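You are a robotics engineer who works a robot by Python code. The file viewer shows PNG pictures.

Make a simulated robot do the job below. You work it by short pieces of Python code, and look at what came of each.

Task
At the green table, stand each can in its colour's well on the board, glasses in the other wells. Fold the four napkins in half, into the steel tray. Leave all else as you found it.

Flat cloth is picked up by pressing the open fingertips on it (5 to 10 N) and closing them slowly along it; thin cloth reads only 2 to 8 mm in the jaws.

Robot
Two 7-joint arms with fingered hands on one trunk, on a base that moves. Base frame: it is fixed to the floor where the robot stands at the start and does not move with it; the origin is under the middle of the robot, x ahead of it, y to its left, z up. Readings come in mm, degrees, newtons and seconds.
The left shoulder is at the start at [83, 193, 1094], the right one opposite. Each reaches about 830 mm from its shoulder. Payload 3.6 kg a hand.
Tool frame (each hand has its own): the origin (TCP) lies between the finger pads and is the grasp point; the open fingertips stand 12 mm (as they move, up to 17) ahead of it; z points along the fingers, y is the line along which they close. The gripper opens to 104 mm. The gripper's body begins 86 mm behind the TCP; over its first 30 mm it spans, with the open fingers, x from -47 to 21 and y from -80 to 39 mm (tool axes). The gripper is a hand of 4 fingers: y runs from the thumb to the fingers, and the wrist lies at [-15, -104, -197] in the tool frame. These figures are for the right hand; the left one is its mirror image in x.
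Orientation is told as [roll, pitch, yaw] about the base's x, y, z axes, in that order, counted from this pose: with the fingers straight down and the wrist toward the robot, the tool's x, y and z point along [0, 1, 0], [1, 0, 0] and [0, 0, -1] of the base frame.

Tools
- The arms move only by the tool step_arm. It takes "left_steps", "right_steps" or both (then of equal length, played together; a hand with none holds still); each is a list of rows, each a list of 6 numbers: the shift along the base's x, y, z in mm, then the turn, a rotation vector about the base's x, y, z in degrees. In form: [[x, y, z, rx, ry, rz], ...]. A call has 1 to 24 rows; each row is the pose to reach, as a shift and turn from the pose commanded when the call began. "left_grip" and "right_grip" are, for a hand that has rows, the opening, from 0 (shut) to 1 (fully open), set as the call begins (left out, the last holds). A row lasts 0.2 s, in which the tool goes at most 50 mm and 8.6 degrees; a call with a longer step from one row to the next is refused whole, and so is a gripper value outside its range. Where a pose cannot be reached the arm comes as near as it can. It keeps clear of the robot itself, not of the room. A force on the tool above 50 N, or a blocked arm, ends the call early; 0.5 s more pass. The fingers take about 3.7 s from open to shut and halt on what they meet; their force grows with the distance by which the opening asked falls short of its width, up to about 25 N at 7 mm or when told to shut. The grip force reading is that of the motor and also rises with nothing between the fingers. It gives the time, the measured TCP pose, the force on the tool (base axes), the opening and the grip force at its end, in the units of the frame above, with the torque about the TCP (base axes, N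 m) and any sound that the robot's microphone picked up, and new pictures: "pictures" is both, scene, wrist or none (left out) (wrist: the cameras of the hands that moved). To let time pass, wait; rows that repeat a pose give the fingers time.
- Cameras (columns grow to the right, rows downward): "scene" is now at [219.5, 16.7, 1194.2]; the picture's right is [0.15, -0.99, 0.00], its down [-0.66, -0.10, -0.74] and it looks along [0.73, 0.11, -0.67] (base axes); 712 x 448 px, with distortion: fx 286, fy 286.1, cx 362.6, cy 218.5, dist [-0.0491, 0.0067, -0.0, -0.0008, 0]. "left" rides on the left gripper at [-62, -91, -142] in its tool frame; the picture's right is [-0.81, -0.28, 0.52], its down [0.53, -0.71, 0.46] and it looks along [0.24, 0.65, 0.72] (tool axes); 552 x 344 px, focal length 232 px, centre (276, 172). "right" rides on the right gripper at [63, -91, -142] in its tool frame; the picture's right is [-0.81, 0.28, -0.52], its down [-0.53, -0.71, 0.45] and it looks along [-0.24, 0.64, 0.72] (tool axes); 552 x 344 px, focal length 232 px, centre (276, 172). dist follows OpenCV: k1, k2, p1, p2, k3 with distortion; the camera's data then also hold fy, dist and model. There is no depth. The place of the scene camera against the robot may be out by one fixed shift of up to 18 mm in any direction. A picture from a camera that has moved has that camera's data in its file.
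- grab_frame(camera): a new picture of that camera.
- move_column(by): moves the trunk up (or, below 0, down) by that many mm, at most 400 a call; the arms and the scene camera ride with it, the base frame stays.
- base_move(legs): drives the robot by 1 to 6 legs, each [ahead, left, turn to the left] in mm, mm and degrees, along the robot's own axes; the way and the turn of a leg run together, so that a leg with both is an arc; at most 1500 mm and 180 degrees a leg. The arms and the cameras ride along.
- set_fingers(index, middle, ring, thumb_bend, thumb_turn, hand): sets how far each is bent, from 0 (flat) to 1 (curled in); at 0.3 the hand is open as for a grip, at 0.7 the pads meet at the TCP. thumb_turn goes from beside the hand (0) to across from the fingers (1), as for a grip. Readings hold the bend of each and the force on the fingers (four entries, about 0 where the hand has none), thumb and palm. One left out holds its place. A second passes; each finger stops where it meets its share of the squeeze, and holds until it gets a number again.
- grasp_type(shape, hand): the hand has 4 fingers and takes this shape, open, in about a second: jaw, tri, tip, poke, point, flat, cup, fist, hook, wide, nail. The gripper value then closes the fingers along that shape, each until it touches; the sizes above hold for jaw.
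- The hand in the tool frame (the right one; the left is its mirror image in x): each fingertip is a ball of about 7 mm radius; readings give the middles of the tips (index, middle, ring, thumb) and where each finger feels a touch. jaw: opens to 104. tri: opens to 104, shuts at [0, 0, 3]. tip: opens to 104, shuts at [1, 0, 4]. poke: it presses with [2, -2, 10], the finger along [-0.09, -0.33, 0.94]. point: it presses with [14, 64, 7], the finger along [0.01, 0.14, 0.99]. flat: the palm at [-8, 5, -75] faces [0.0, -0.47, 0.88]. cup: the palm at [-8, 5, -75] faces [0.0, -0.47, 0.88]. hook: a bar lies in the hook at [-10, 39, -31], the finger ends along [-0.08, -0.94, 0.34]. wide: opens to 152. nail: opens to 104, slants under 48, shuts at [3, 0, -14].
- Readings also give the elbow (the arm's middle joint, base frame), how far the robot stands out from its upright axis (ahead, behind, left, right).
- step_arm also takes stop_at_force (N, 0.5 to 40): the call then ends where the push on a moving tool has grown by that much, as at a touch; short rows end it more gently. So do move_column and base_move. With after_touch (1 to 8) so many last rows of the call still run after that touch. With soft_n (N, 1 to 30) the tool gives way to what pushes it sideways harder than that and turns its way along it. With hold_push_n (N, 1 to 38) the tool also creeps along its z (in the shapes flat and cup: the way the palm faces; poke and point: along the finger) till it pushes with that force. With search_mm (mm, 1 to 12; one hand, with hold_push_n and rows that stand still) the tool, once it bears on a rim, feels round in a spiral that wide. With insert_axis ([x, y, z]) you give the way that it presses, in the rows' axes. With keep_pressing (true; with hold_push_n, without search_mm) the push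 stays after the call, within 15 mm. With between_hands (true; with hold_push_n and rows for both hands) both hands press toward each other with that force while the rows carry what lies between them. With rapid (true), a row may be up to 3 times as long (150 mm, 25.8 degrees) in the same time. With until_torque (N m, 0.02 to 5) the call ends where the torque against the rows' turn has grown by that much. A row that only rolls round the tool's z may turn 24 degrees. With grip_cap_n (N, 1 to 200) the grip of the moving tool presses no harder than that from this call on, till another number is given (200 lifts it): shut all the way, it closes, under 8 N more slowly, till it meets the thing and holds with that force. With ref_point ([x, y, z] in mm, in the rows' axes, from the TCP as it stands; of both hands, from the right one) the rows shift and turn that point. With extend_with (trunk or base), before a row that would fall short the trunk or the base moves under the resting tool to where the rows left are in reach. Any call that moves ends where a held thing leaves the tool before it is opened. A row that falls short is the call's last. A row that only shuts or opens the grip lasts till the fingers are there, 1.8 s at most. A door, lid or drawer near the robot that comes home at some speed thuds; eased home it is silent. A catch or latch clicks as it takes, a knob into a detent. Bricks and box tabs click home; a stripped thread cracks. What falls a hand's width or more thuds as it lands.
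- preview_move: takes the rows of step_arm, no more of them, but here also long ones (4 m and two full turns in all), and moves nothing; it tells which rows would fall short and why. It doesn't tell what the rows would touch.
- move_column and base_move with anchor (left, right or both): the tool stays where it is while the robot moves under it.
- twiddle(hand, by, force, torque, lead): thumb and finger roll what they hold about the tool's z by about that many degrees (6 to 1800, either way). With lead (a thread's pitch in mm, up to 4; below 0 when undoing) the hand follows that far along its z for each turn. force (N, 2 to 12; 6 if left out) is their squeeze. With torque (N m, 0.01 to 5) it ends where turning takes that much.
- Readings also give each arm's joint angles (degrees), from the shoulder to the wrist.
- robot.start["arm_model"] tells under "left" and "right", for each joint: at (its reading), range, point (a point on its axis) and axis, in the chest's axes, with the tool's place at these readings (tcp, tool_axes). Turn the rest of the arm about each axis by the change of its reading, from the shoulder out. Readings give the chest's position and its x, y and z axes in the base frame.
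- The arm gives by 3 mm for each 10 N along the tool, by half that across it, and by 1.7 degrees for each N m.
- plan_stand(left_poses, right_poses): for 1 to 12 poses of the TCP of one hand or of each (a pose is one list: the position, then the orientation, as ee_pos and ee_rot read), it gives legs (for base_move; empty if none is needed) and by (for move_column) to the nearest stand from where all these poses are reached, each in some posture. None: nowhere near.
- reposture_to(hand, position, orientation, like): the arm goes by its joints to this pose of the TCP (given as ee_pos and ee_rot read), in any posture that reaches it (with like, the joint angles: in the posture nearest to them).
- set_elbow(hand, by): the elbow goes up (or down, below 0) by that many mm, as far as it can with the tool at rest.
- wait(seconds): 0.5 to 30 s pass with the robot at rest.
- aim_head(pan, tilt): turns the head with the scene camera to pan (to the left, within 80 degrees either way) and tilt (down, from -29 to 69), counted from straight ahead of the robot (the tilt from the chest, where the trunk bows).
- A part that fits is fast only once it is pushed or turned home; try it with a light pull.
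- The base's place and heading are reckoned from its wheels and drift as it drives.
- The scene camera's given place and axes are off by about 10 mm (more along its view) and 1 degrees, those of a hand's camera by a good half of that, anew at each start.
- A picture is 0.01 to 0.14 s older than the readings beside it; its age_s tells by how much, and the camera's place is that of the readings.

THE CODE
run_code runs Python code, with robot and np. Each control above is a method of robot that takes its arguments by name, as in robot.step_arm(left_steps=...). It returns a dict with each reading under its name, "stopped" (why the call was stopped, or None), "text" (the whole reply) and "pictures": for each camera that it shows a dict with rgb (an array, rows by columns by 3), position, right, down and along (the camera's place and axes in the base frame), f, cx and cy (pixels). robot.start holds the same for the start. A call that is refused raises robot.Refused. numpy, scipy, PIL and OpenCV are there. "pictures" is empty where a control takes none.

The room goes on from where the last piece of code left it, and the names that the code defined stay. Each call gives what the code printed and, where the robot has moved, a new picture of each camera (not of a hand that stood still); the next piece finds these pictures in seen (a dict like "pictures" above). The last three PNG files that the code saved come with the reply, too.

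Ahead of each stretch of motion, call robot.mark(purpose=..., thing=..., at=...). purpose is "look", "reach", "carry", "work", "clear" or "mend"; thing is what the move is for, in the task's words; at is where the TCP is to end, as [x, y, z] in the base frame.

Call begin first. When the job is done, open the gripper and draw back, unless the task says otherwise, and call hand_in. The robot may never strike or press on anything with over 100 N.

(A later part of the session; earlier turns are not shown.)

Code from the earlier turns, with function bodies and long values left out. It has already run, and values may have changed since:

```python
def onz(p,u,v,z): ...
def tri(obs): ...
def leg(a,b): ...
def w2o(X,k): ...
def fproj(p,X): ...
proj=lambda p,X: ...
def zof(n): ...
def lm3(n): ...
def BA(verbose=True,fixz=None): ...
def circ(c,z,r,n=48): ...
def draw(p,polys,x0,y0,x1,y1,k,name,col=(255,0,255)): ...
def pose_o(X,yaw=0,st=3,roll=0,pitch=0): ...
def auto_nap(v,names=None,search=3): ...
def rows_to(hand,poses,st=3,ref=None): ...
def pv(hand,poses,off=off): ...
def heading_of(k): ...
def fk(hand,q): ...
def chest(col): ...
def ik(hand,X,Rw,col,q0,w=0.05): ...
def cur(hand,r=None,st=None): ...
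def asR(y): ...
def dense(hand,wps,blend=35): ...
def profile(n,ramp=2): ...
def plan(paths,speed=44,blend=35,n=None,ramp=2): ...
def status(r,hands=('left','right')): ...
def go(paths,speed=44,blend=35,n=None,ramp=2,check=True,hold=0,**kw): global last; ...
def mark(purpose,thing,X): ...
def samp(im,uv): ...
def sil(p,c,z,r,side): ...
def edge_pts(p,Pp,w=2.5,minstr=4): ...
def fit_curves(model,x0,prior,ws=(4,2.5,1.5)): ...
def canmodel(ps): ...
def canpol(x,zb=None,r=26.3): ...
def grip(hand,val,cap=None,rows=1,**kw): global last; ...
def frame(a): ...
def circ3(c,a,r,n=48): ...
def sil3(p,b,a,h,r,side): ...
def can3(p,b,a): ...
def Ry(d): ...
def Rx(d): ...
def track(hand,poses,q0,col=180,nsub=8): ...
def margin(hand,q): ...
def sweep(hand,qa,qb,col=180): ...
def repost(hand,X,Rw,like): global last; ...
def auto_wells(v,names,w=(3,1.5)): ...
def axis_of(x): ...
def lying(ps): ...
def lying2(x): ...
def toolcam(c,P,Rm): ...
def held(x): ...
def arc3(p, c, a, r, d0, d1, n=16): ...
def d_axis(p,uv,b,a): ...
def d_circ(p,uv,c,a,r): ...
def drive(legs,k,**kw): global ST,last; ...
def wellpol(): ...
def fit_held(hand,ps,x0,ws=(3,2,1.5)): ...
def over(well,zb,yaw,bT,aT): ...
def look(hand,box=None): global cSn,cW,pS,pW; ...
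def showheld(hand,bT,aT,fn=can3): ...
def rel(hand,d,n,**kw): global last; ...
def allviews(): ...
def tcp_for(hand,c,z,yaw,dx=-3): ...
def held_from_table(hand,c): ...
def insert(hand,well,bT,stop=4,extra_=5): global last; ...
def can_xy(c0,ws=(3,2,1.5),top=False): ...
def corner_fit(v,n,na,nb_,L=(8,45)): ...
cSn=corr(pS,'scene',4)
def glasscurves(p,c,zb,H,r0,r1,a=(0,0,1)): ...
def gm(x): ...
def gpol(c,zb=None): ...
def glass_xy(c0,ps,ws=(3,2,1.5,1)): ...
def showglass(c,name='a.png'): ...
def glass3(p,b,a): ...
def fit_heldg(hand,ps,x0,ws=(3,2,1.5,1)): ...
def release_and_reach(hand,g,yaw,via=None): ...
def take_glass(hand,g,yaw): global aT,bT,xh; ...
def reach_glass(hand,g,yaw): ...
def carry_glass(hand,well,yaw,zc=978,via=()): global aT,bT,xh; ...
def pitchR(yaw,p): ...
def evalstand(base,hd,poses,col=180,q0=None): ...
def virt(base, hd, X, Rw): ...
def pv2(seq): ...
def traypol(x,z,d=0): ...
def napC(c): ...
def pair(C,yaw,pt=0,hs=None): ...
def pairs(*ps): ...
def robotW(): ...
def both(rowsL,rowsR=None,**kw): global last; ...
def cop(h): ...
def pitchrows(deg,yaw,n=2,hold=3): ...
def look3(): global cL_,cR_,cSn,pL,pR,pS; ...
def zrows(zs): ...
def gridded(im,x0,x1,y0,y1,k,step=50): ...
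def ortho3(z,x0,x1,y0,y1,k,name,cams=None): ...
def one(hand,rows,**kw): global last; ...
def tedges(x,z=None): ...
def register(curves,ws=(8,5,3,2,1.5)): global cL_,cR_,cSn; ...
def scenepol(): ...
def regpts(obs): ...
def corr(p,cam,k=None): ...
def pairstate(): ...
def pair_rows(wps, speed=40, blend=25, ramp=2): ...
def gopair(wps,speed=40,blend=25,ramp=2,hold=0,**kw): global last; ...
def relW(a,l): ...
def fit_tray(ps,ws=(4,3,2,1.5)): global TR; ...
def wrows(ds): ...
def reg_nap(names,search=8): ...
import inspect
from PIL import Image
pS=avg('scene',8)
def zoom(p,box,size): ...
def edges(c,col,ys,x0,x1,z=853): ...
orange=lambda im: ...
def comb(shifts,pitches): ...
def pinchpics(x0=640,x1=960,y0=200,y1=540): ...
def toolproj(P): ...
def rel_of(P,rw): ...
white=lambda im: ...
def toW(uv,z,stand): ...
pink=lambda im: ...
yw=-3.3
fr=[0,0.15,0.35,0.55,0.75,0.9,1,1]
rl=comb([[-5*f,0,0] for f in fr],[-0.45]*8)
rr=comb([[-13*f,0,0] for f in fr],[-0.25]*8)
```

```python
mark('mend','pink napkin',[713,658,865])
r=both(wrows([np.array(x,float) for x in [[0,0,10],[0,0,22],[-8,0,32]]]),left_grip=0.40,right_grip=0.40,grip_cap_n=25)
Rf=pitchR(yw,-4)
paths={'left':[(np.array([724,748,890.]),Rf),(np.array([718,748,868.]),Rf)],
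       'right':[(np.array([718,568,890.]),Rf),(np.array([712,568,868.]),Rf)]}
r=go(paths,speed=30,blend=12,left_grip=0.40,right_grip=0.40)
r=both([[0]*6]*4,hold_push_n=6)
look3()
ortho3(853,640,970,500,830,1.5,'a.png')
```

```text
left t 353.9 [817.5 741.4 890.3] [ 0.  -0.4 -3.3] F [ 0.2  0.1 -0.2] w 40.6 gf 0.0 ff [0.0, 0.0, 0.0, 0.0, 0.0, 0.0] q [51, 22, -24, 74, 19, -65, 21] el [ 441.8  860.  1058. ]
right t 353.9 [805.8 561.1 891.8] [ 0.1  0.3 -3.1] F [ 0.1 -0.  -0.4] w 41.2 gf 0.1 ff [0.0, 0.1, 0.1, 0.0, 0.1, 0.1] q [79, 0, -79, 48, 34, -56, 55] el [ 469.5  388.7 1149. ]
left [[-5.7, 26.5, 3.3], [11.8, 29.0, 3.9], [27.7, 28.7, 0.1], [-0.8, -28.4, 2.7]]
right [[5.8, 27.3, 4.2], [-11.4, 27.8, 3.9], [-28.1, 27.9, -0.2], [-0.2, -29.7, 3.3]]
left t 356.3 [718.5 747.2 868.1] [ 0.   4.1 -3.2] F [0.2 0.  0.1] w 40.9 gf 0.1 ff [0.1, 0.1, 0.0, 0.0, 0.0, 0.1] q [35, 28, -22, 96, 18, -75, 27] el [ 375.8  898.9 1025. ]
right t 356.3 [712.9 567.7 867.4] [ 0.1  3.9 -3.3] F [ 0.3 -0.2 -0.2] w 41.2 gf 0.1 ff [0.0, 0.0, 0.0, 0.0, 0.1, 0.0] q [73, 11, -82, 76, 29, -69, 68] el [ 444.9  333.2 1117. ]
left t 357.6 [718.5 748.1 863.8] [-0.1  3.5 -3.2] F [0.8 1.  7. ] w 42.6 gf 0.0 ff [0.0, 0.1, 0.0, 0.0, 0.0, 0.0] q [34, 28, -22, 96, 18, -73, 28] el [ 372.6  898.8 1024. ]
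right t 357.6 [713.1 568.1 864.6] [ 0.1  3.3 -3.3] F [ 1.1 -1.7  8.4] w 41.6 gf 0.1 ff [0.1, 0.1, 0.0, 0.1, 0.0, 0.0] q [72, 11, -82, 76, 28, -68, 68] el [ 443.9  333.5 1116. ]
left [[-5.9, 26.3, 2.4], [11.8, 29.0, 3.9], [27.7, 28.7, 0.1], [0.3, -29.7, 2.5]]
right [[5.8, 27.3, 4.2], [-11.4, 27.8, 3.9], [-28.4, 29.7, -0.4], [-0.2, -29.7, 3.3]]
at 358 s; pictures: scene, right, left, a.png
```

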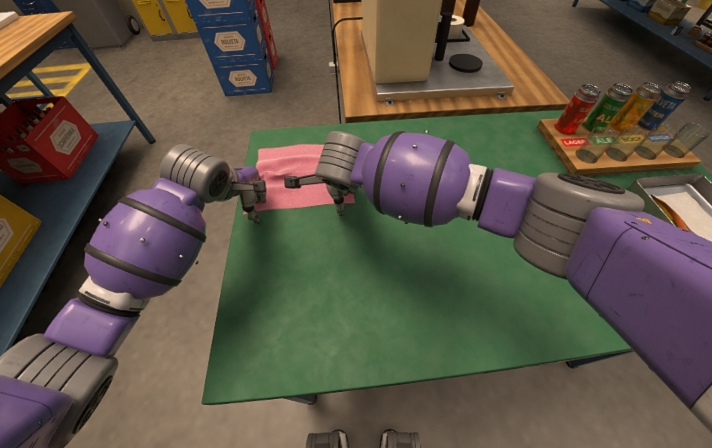

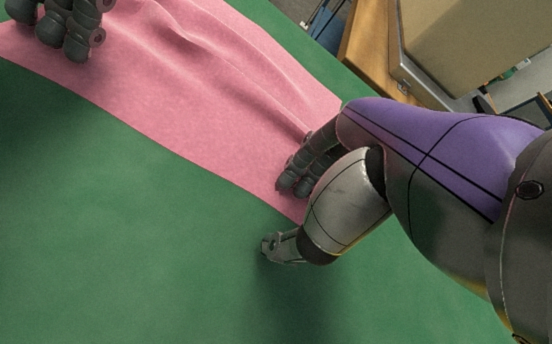

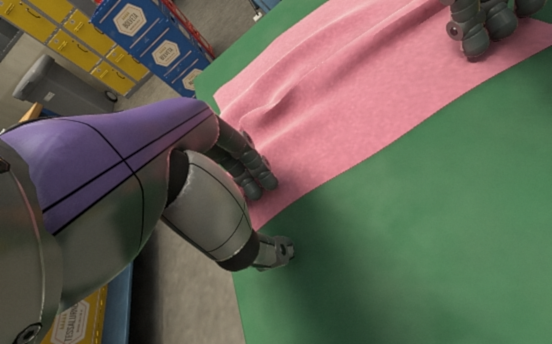

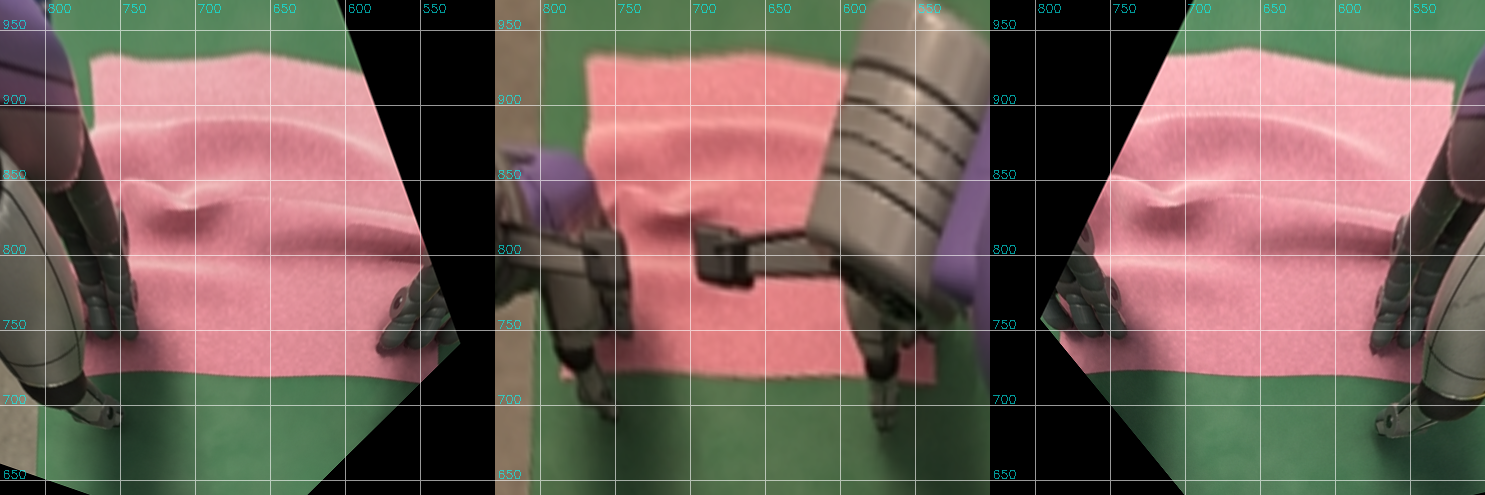

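```python
fr=[0.06,0.17,0.31,0.46,0.61,0.76,0.9,1.0]
rl=wrows([np.array([-60,3,0.])*f for f in fr]); rr=wrows([np.array([-68,1,0.])*f for f in fr])
mark('mend','pink napkin',[652,660,864])
r=both(rl,rr,hold_push_n=7)
look3()
ortho3(853,620,950,500,830,1.5,'a.png')
for nm,c in (('L',cL_),('S',cSn),('R',cR_)):
    print(nm,[(y,None if e is None else (float(e[0]),float(e[1]))) for y,e in edges(c,pink,[765,745,710,655,600,565,545],620,970)])
```

```text
left t 359.7 [659.6 750.3 864.3] [ 0.   3.5 -3.3] F [ 2.3 -0.3  4.9] w 42.6 gf 0.0 ff [0.0, 0.0, 0.1, 0.0, 0.0, 0.0] q [24, 31, -20, 109, 16, -76, 32] el [ 327.1  921.7 1016. ]
right t 359.7 [645.8 570.2 864.4] [ 0.3  3.4 -3.1] F [2.1 0.6 3.4] w 43.2 gf 0.0 ff [0.0, 0.0, 0.1, 0.0, 0.0, 0.1] q [68, 17, -83, 94, 22, -77, 75] el [ 421.1  303.5 1097. ]
left [[-6.1, 25.6, 4.0], [10.7, 29.8, 3.7], [27.7, 28.7, 0.1], [0.3, -29.7, 2.5]]
right [[5.7, 25.2, 2.5], [-11.3, 28.1, 3.3], [-28.4, 29.7, -0.4], [-0.2, -29.7, 3.3]]
L [(765, (921.5, 797.5)), (745, (923.5, 726.0)), (710, (920.5, 680.5)), (655, (926.5, 674.5)), (600, (890.5, 671.0)), (565, (792.5, 706.5)), (545, None)]
S [(765, (926.5, 774.5)), (745, (927.5, 722.5)), (710, (926.0, 681.5)), (655, (929.0, 675.0)), (600, (920.5, 798.0)), (565, (912.0, 831.0)), (545, (911.5, 832.5))]
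R [(765, (761.0, 758.5)), (745, (802.5, 712.0)), (710, (875.0, 681.0)), (655, (929.5, 675.0)), (600, (919.0, 671.0)), (565, (911.5, 741.5)), (545, (911.0, 777.5))]
at 360 s; pictures: scene, right, left, a.png
```

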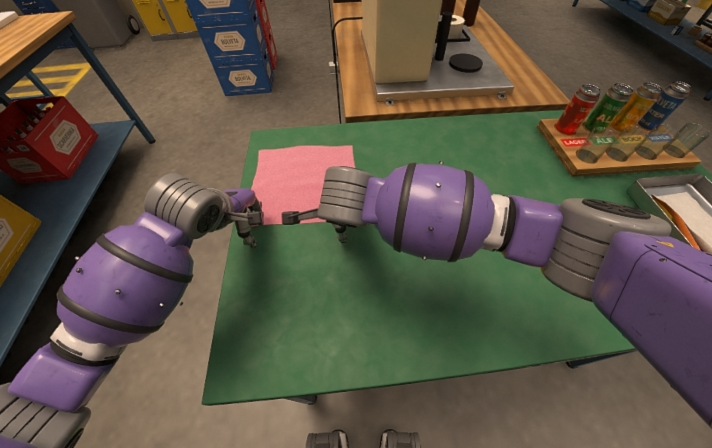

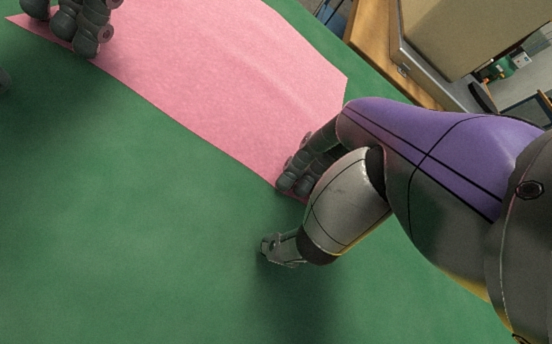

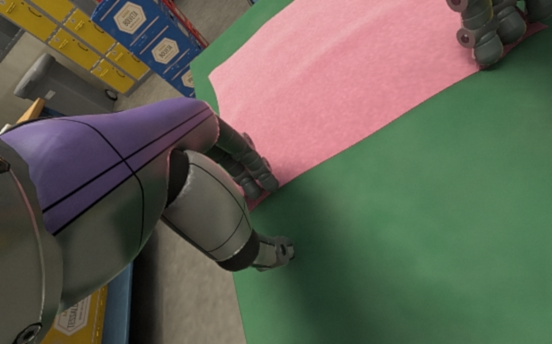

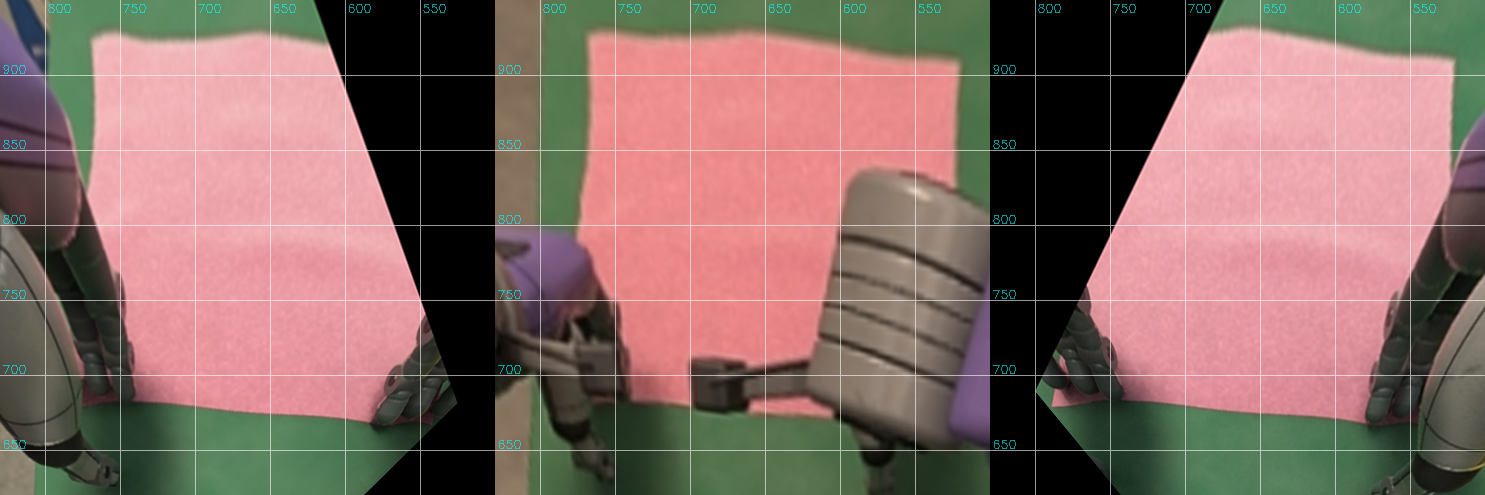

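```python
yw=-4.8; Cn=np.array([806.3,650.])
mark('reach','pink napkin',[805,650,863])
pl=pair([*Cn,868.5],yw,1.1)['left']; pr=pair([*Cn,868.5],yw,0.7)['right']
paths={'left':[(np.array([668,750,884.]),pitchR(-3.3,-3)),(pl[0]+[-10,0,17],pl[1]),pl],
       'right':[(np.array([654,570,884.]),pitchR(-3.3,-3)),(pr[0]+[-10,0,17],pr[1]),pr]}
r=go(paths,speed=34,blend=10,left_grip=0.51,right_grip=0.51,grip_cap_n=200)
mark('work','pink napkin',[805,650,862])
r=both([[0]*6]*5,hold_push_n=8)
for h in ('left','right'): print(h,cop(h))
```

```text
left t 361.9 [811.8 739.9 865.5] [ 0.2 -0.4 -4.8] F [-0.2  0.1 -0.1] w 52.8 gf 0.1 ff [0.0, 0.0, 0.0, 0.1, 0.1, 0.0] q [49, 21, -24, 72, 18, -62, 19] el [ 434.  858. 1051.]
right t 361.9 [797.2 559.3 865.9] [-0.6 -0.1 -5.3] F [ 0.1 -0.1 -0.5] w 53.1 gf 0.1 ff [0.0, 0.1, 0.0, 0.0, 0.0, 0.0] q [76, -1, -79, 47, 29, -55, 58] el [ 461.9  394.9 1134. ]
left t 363.4 [811.9 739.3 862.6] [ 0.2 -0.3 -4.7] F [-0.4  0.4  9.6] w 53.5 gf 0.0 ff [0.0, 0.0, 0.1, 0.1, 0.5, 0.1] q [49, 21, -24, 71, 18, -61, 19] el [ 435.4  855.5 1051. ]
right t 363.4 [797.6 559.6 862.9] [-0.5 -0.3 -5.3] F [ 0.6 -0.8 10.2] w 53.1 gf 0.0 ff [0.0, 0.0, 0.1, 0.0, 0.1, 0.0] q [76, -1, -79, 46, 29, -54, 58] el [ 461.7  398.1 1134. ]
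  | left_touch: [-, -, -, [-4.2, -39.4, 12.2]]
left [[-6.1, 34.4, 3.7], [11.0, 33.9, 3.8], [28.1, 33.9, 0.1], [0.5, -35.3, 2.6]]
right [[6.2, 32.9, 4.2], [-10.8, 34.7, 3.9], [-28.1, 34.1, 0.5], [0.2, -34.6, 2.8]]
left ('Fz 9.6', 'cop y -29 x -2')
right ('Fz 10.2', 'cop y 1 x -6')
at 363 s; pictures: scene, right, left
```

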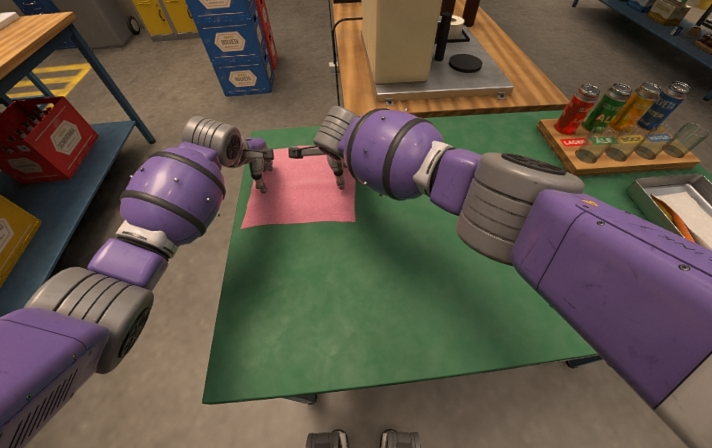

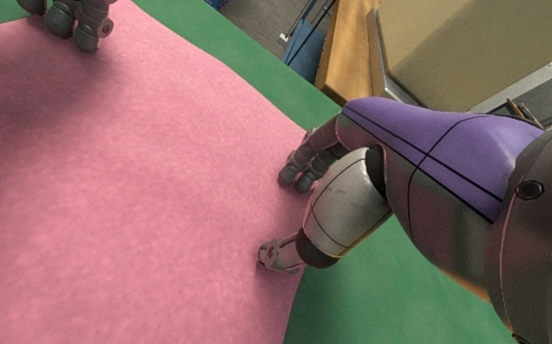

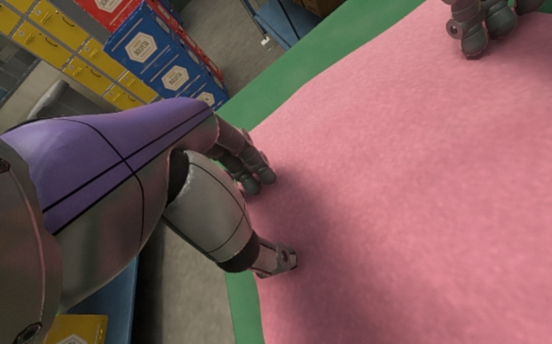

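```python
r=both(pitchrows(-0.05,yw,n=1,hold=5),pitchrows(0.2,yw,n=1,hold=5),hold_push_n=9,left_grip=0.2,right_grip=0.2,grip_cap_n=25)
r=both([[0]*6]*5,hold_push_n=7,left_grip=0,right_grip=0,grip_cap_n=14)
for h in ('left','right'): print(h,cop(h))
```

```text
left t 365.1 [814.8 739.6 861.4] [ 0.1 -1.2 -4.7] F [ 3.6  1.  10.8] w 11.2 gf 3.2 ff [0.6, 0.1, 0.1, 0.0, 0.1, 0.0] q [49, 21, -24, 70, 18, -60, 19] el [ 434.4  855.8 1050. ]
right t 365.1 [799.  558.9 862.1] [-0.3 -0.9 -5.2] F [ 2.  -1.3 12.2] w 12.5 gf 2.9 ff [2.7, 0.1, 0.1, 0.0, 0.0, 0.1] q [75, -1, -79, 46, 28, -54, 59] el [ 460.5  397.4 1133. ]
  | left_touch: [[-8.5, 8.9, 11.0], -, -, -]
  | right_touch: [[8.2, 9.4, 11.1], -, -, -]
left [[-5.9, 9.2, 2.7], [10.9, 10.7, 2.2], [27.6, 8.2, 1.6], [-0.3, -7.2, 1.5]]
right [[6.1, 7.9, 3.9], [-11.2, 11.2, 3.1], [-27.4, 8.3, 0.3], [1.1, -5.1, -0.7]]
left t 367.0 [814.  740.8 862.5] [ 0.1 -1.  -4.7] F [2.8 2.  6.5] w 3.3 gf 13.8 ff [0.0, 0.0, 0.1, 0.0, 0.1, 0.0] q [48, 21, -24, 71, 18, -60, 19] el [ 433.7  857.  1050. ]
right t 367.0 [798.  559.8 863.2] [-0.4 -0.6 -5.2] F [ 1.4 -0.4  5.9] w 5.0 gf 13.7 ff [0.6, 0.0, 0.0, 0.0, 0.1, 0.0] q [75, -1, -79, 46, 28, -54, 59] el [ 461.2  396.2 1133. ]
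  | right_touch: [[9.3, 9.3, 12.1], -, -, -]
left [[-6.8, 9.0, 3.4], [11.2, 4.7, 1.7], [28.5, 3.1, 0.3], [-1.3, -3.5, 1.1]]
right [[5.1, 7.4, 3.7], [-10.9, 7.1, 1.9], [-28.2, 3.8, 0.6], [0.8, -4.1, 0.8]]
left ('Fz 6.4', 'cop y 15 x -13')
right ('Fz 5.9', 'cop y 10 x 6')
at 367 s; pictures: scene, right, left
```

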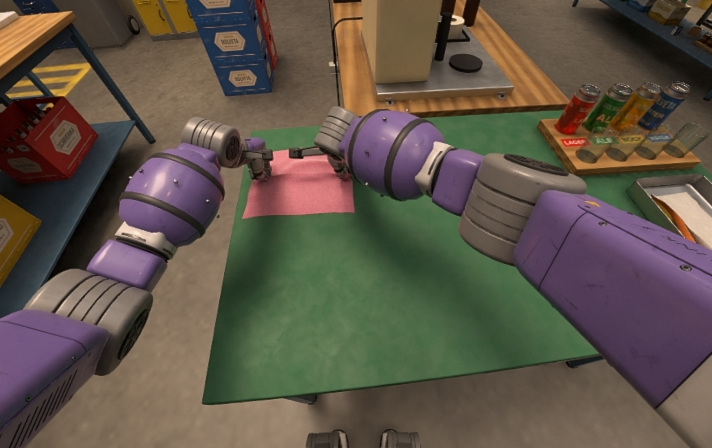

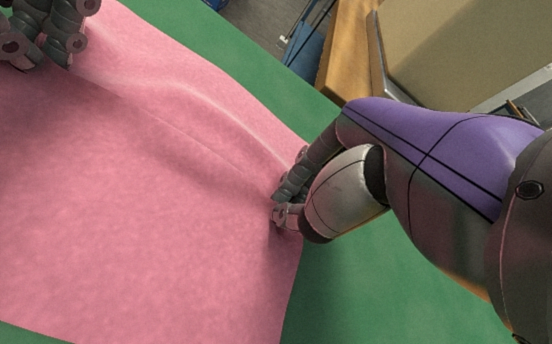

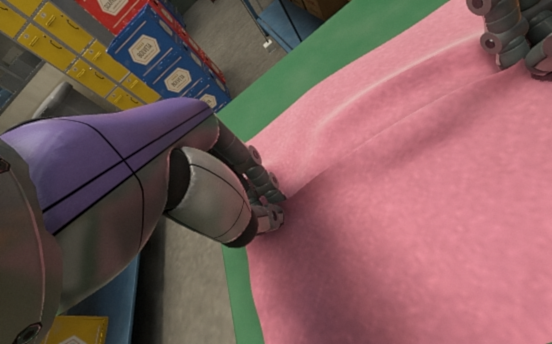

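```python
pinchpics(640,970,500,830)
```

```text
at 367 s; pictures: a.png, b.png, c.png
```

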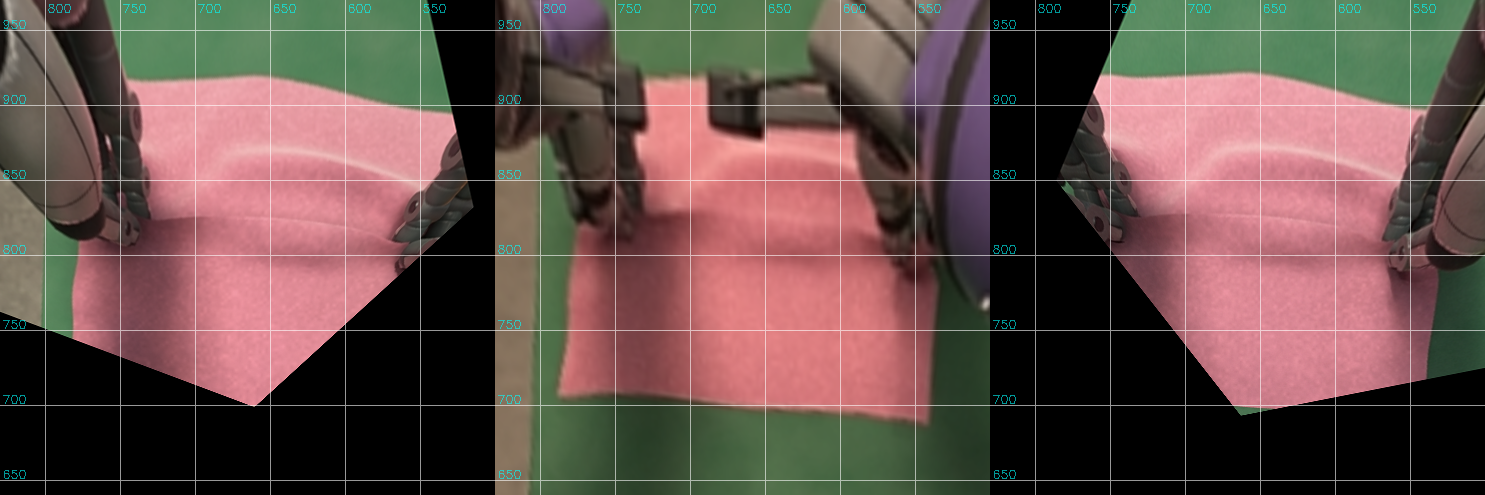

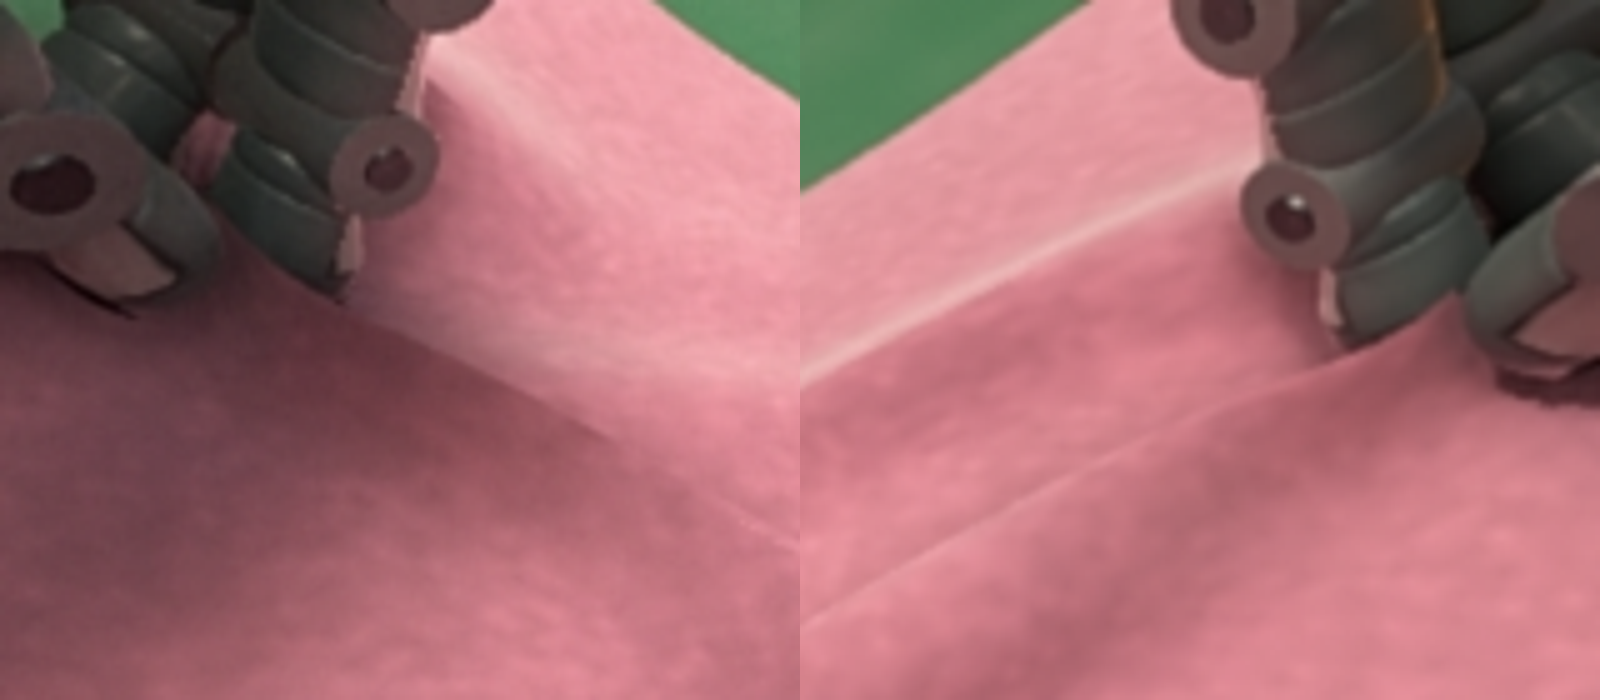

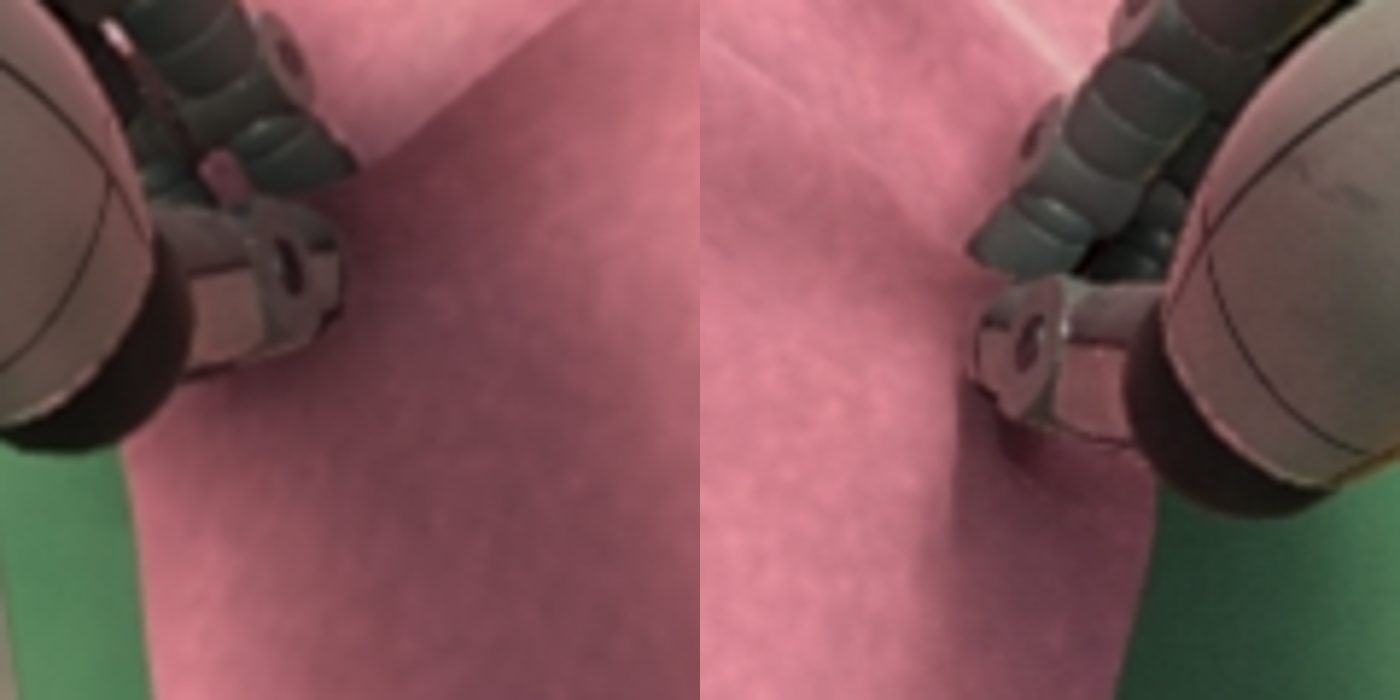

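```python
mark('carry','pink napkin',[800,650,910])
zs=[3,6,10,16,24,33,43,52]
r=both(wrows([np.array([-0.1*z,0,z],float) for z in zs]))
pinchpics(640,970,500,830)
```

```text
left t 369.1 [806.5 740.2 909.9] [ 0.2 -0.4 -4.8] F [ 0.1 -0.  -0.1] w 2.3 gf 14.1 ff [0.0, 0.0, 0.0, 0.0, 0.1, 0.0] q [49, 23, -23, 80, 20, -70, 20] el [ 436.4  866.7 1056. ]
right t 369.1 [792.  559.4 912.5] [-0.4 -0.4 -5.2] F [ 0.   0.1 -0.3] w 4.6 gf 13.6 ff [0.1, 0.0, 0.0, 0.1, 0.0, 0.1] q [78, 4, -76, 59, 29, -64, 59] el [ 466.4  369.8 1145. ]
left [[-5.1, 7.9, 4.5], [11.2, 4.7, 1.7], [28.2, 1.6, -0.4], [-1.3, -3.5, 1.1]]
right [[5.1, 7.4, 3.7], [-10.9, 5.9, 2.8], [-27.7, 3.3, 1.3], [0.8, -4.1, 0.8]]
at 369 s; pictures: scene, right, left, a.png, b.png, c.png
```

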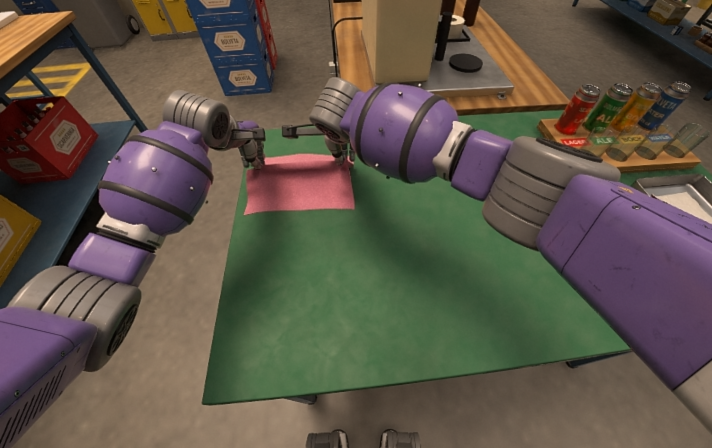

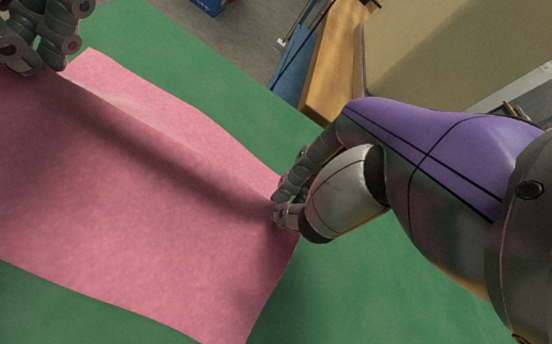

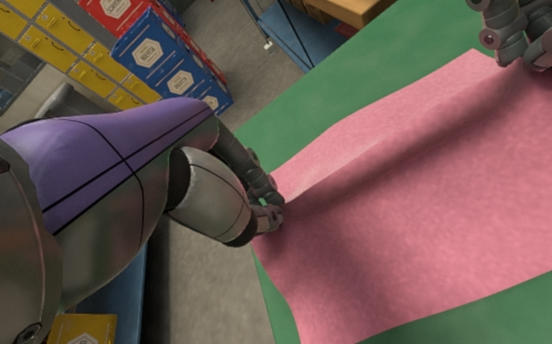

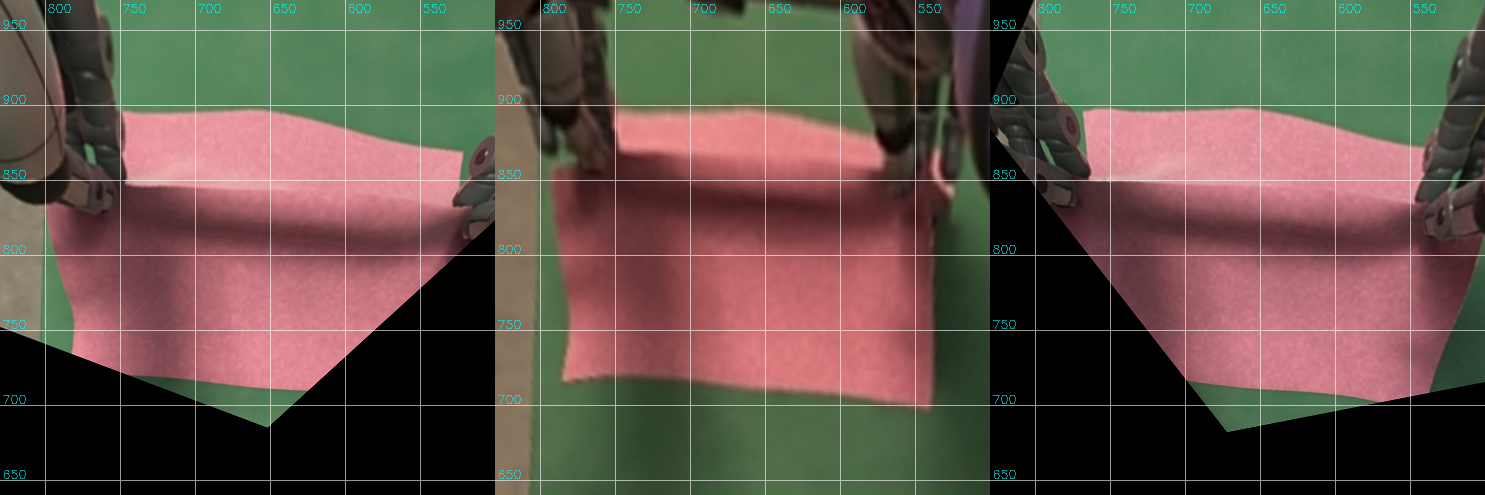

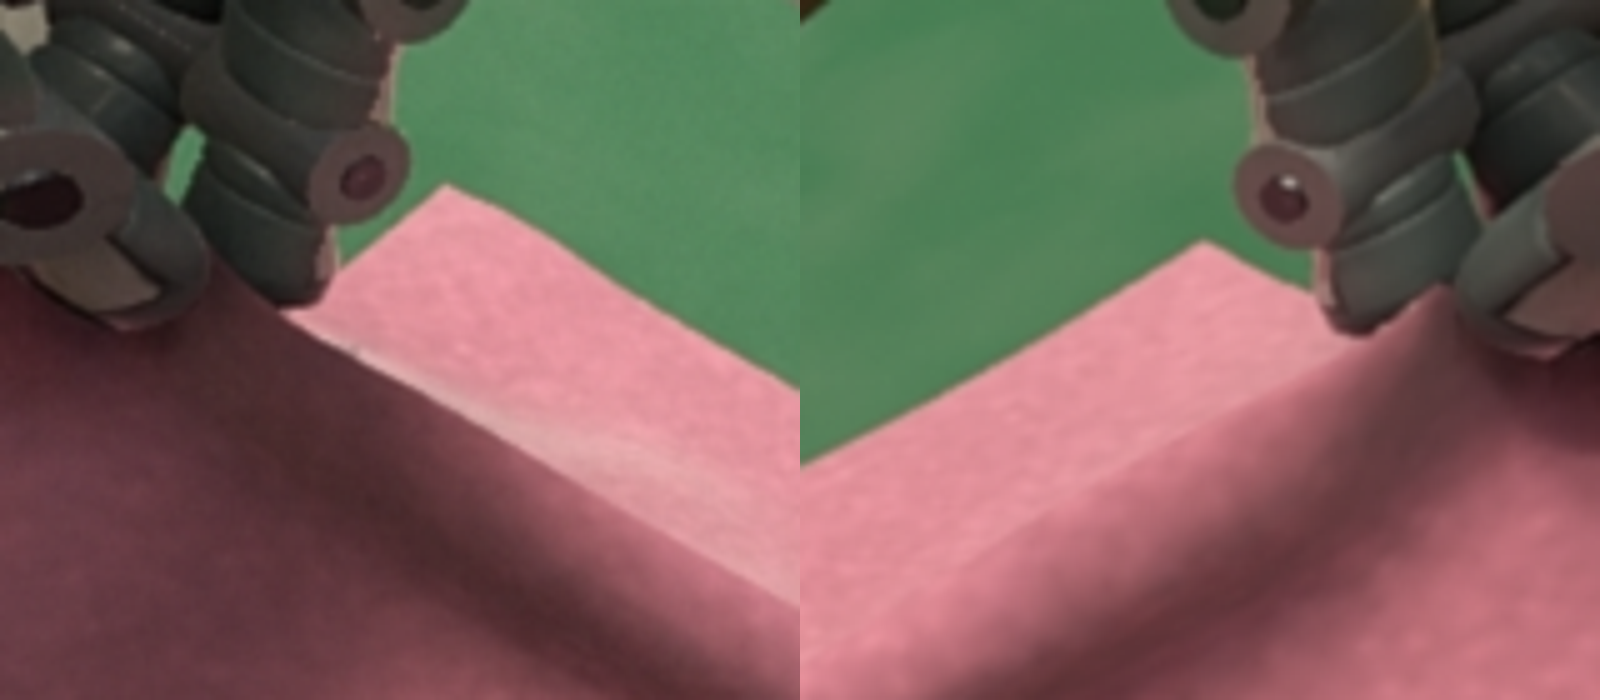

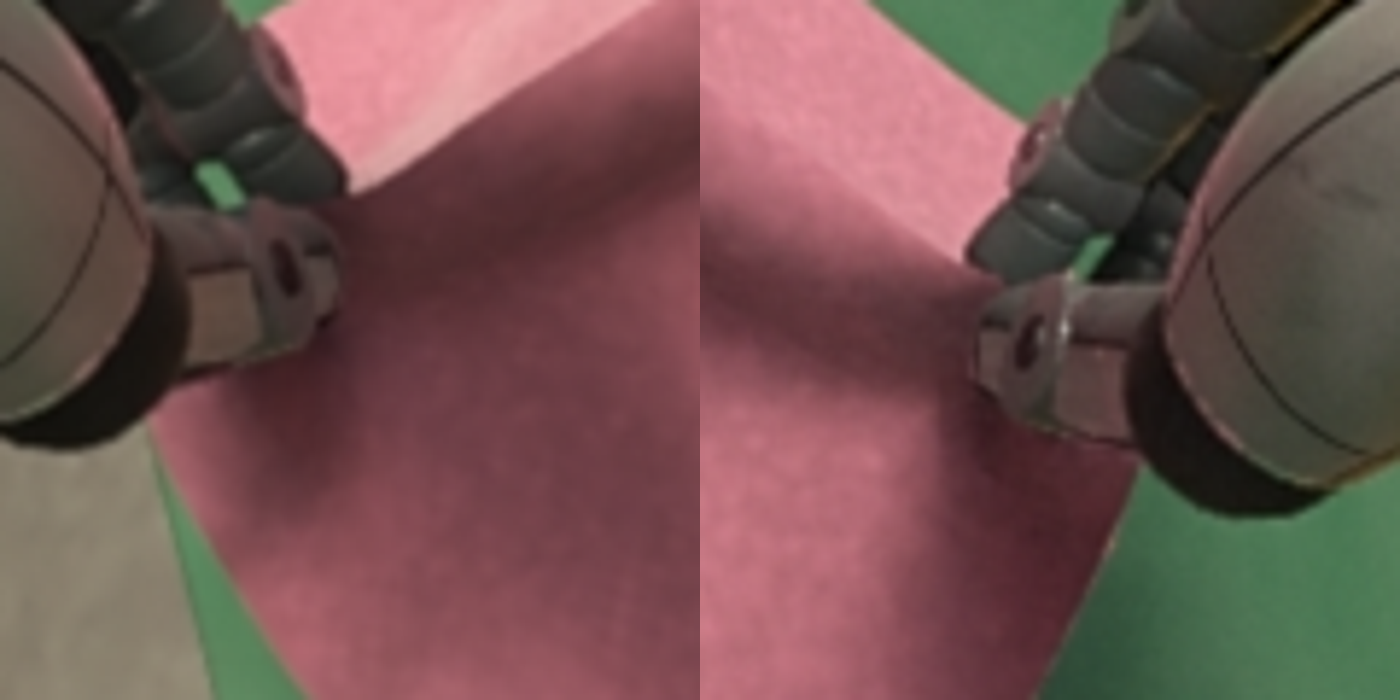

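```python
ps=pairstate(); print(ps); hs=ps[6]-0.5
c=relW(530,40); print(c)
mark('carry','pink napkin',[c[0],c[1],1022])
r=gopair([[790,648,965,ps[3],0.3,0,hs],[c[0]+30,c[1]+35,1010,-7,0,0,hs],[c[0],c[1],1022,-8,0,0,hs]],speed=22,blend=25)
look3()
Image.fromarray(zoom(pS,(230,100,460,260),(1380,960))).save('a.png')
```

```text
[799.3 649.8 911.2  -4.6   0.4  -1.3  90.7]
[710.3 560.8]
left t 371.8 [ 722.5  649.8 1021.8] [-0.1  0.1 -7.7] F [ 0.2  0.  -0.1] w 2.3 gf 14.5 ff [0.0, 0.0, 0.1, 0.0, 0.0, 0.1] q [52, 19, -27, 107, 17, -98, 30] el [ 446.2  842.2 1057. ]
right t 371.8 [ 697.   471.4 1020.8] [ 0.2  0.2 -7.8] F [-0.2  0.1 -0.6] w 4.0 gf 14.0 ff [0.0, 0.1, 0.0, 0.1, 0.1, 0.0] q [80, 30, -70, 103, 37, -86, 66] el [ 429.2  234.9 1172. ]
pair [ 709.8  560.6 1021.3   -8.2   -0.2    0.5   90.1]
at 372 s; pictures: scene, right, left, a.png
```

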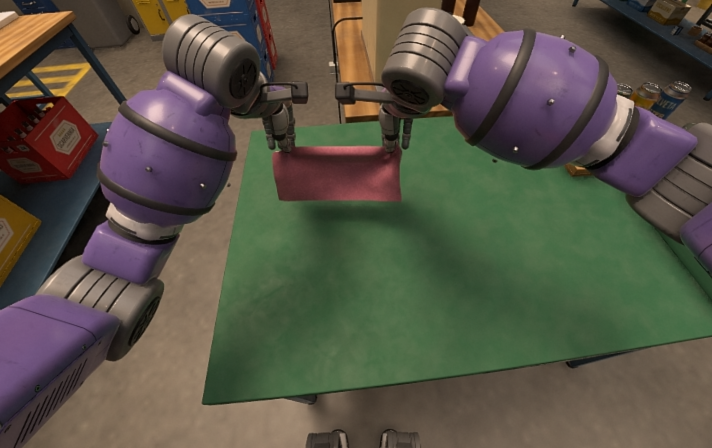

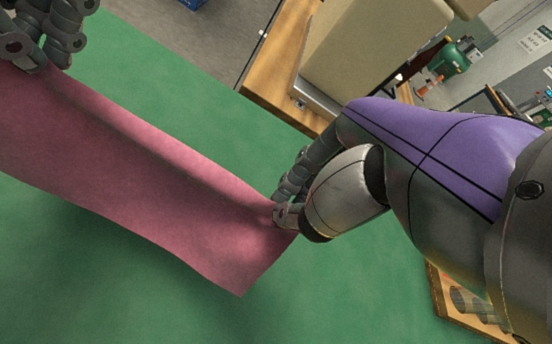

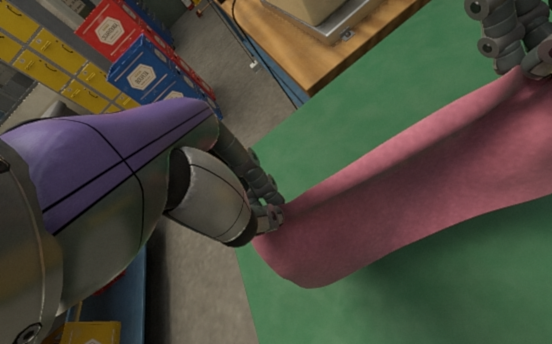

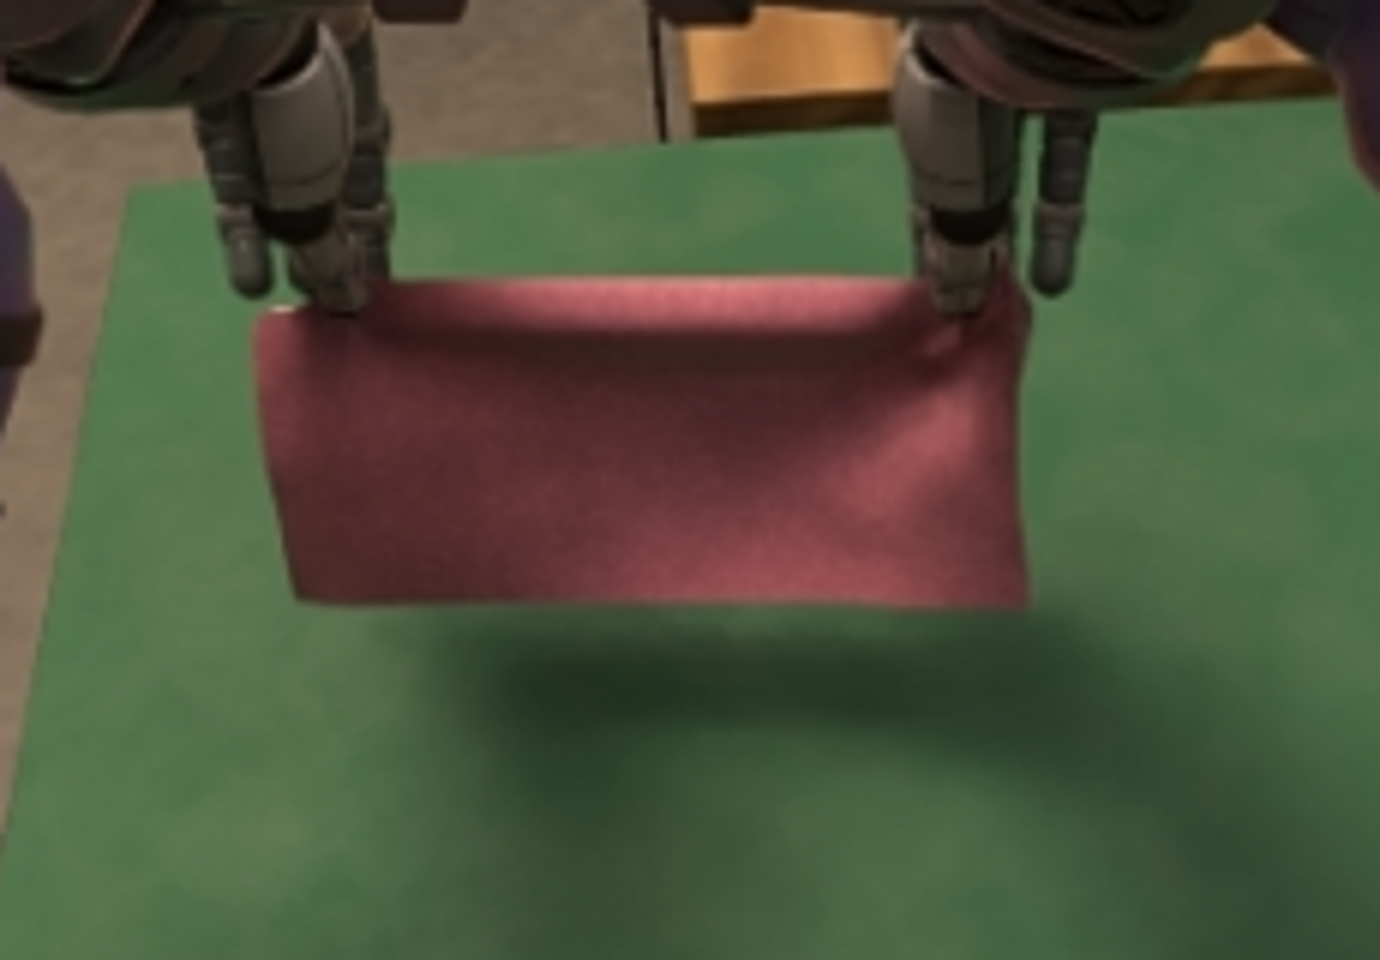

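```python
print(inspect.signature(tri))
def rayW(c,u,v):
    a=onz(c,u,v,900.); b=onz(c,u,v,800.); d=np.array(b)-np.array(a); return np.array(a,float),d/np.linalg.norm(d)
def tri2(obs):
    A=np.zeros((3,3)); b=np.zeros(3)
    for c,u,v in obs:
        p,d=rayW(c,u,v); M=np.eye(3)-np.outer(d,d); A+=M; b+=M@p
    return np.linalg.solve(A,b)
print(tri2([(cSn,401.6,201.3),(cR_,241,297)]), tri2([(cSn,279.5,200.3),(cL_,308,288)]))
```

```text
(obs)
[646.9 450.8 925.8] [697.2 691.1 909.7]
at 372 s; pictures: none, as the robot has not moved
```

```python
mid=[125,400,-22]; end=[136,200,-70]
lgs=[leg(robotW(),mid),leg(mid,end)]; print(lgs)
mark('carry','pink napkin',[365,-280,1022])
drive(lgs,12)
look3()
draw(cSn,scenepol(),90,120,410,380,4,'a.png')
```

```text
[[-4.055023864030245, -199.5621874276478, -14.382428990939943], [156.03223183223304, -134.93026662531125, -48.0]]
robot in W [137.2 196.5] heading -69.11757100906006
left t 377.1 [ 446.6 -256.1 1021.5] [ -0.1   0.2 -69.2] F [-0.1 -0.1 -0.3] w 2.3 gf 14.0 ff [0.1, 0.0, 0.0, 0.0, 0.1, 0.0] q [52, 19, -27, 107, 17, -98, 30] el [ 483.6   78.8 1057. ]
right t 377.1 [ 277.3 -318.5 1020.7] [  0.1   0.3 -69.3] F [-0.1 -0.2 -0.3] w 1.7 gf 14.1 ff [0.1, 0.0, 0.1, 0.0, 0.0, 0.1] q [80, 29, -70, 103, 37, -86, 66] el [ -57.9 -196.1 1172. ]
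at 378 s; pictures: scene, right, left, a.png
```

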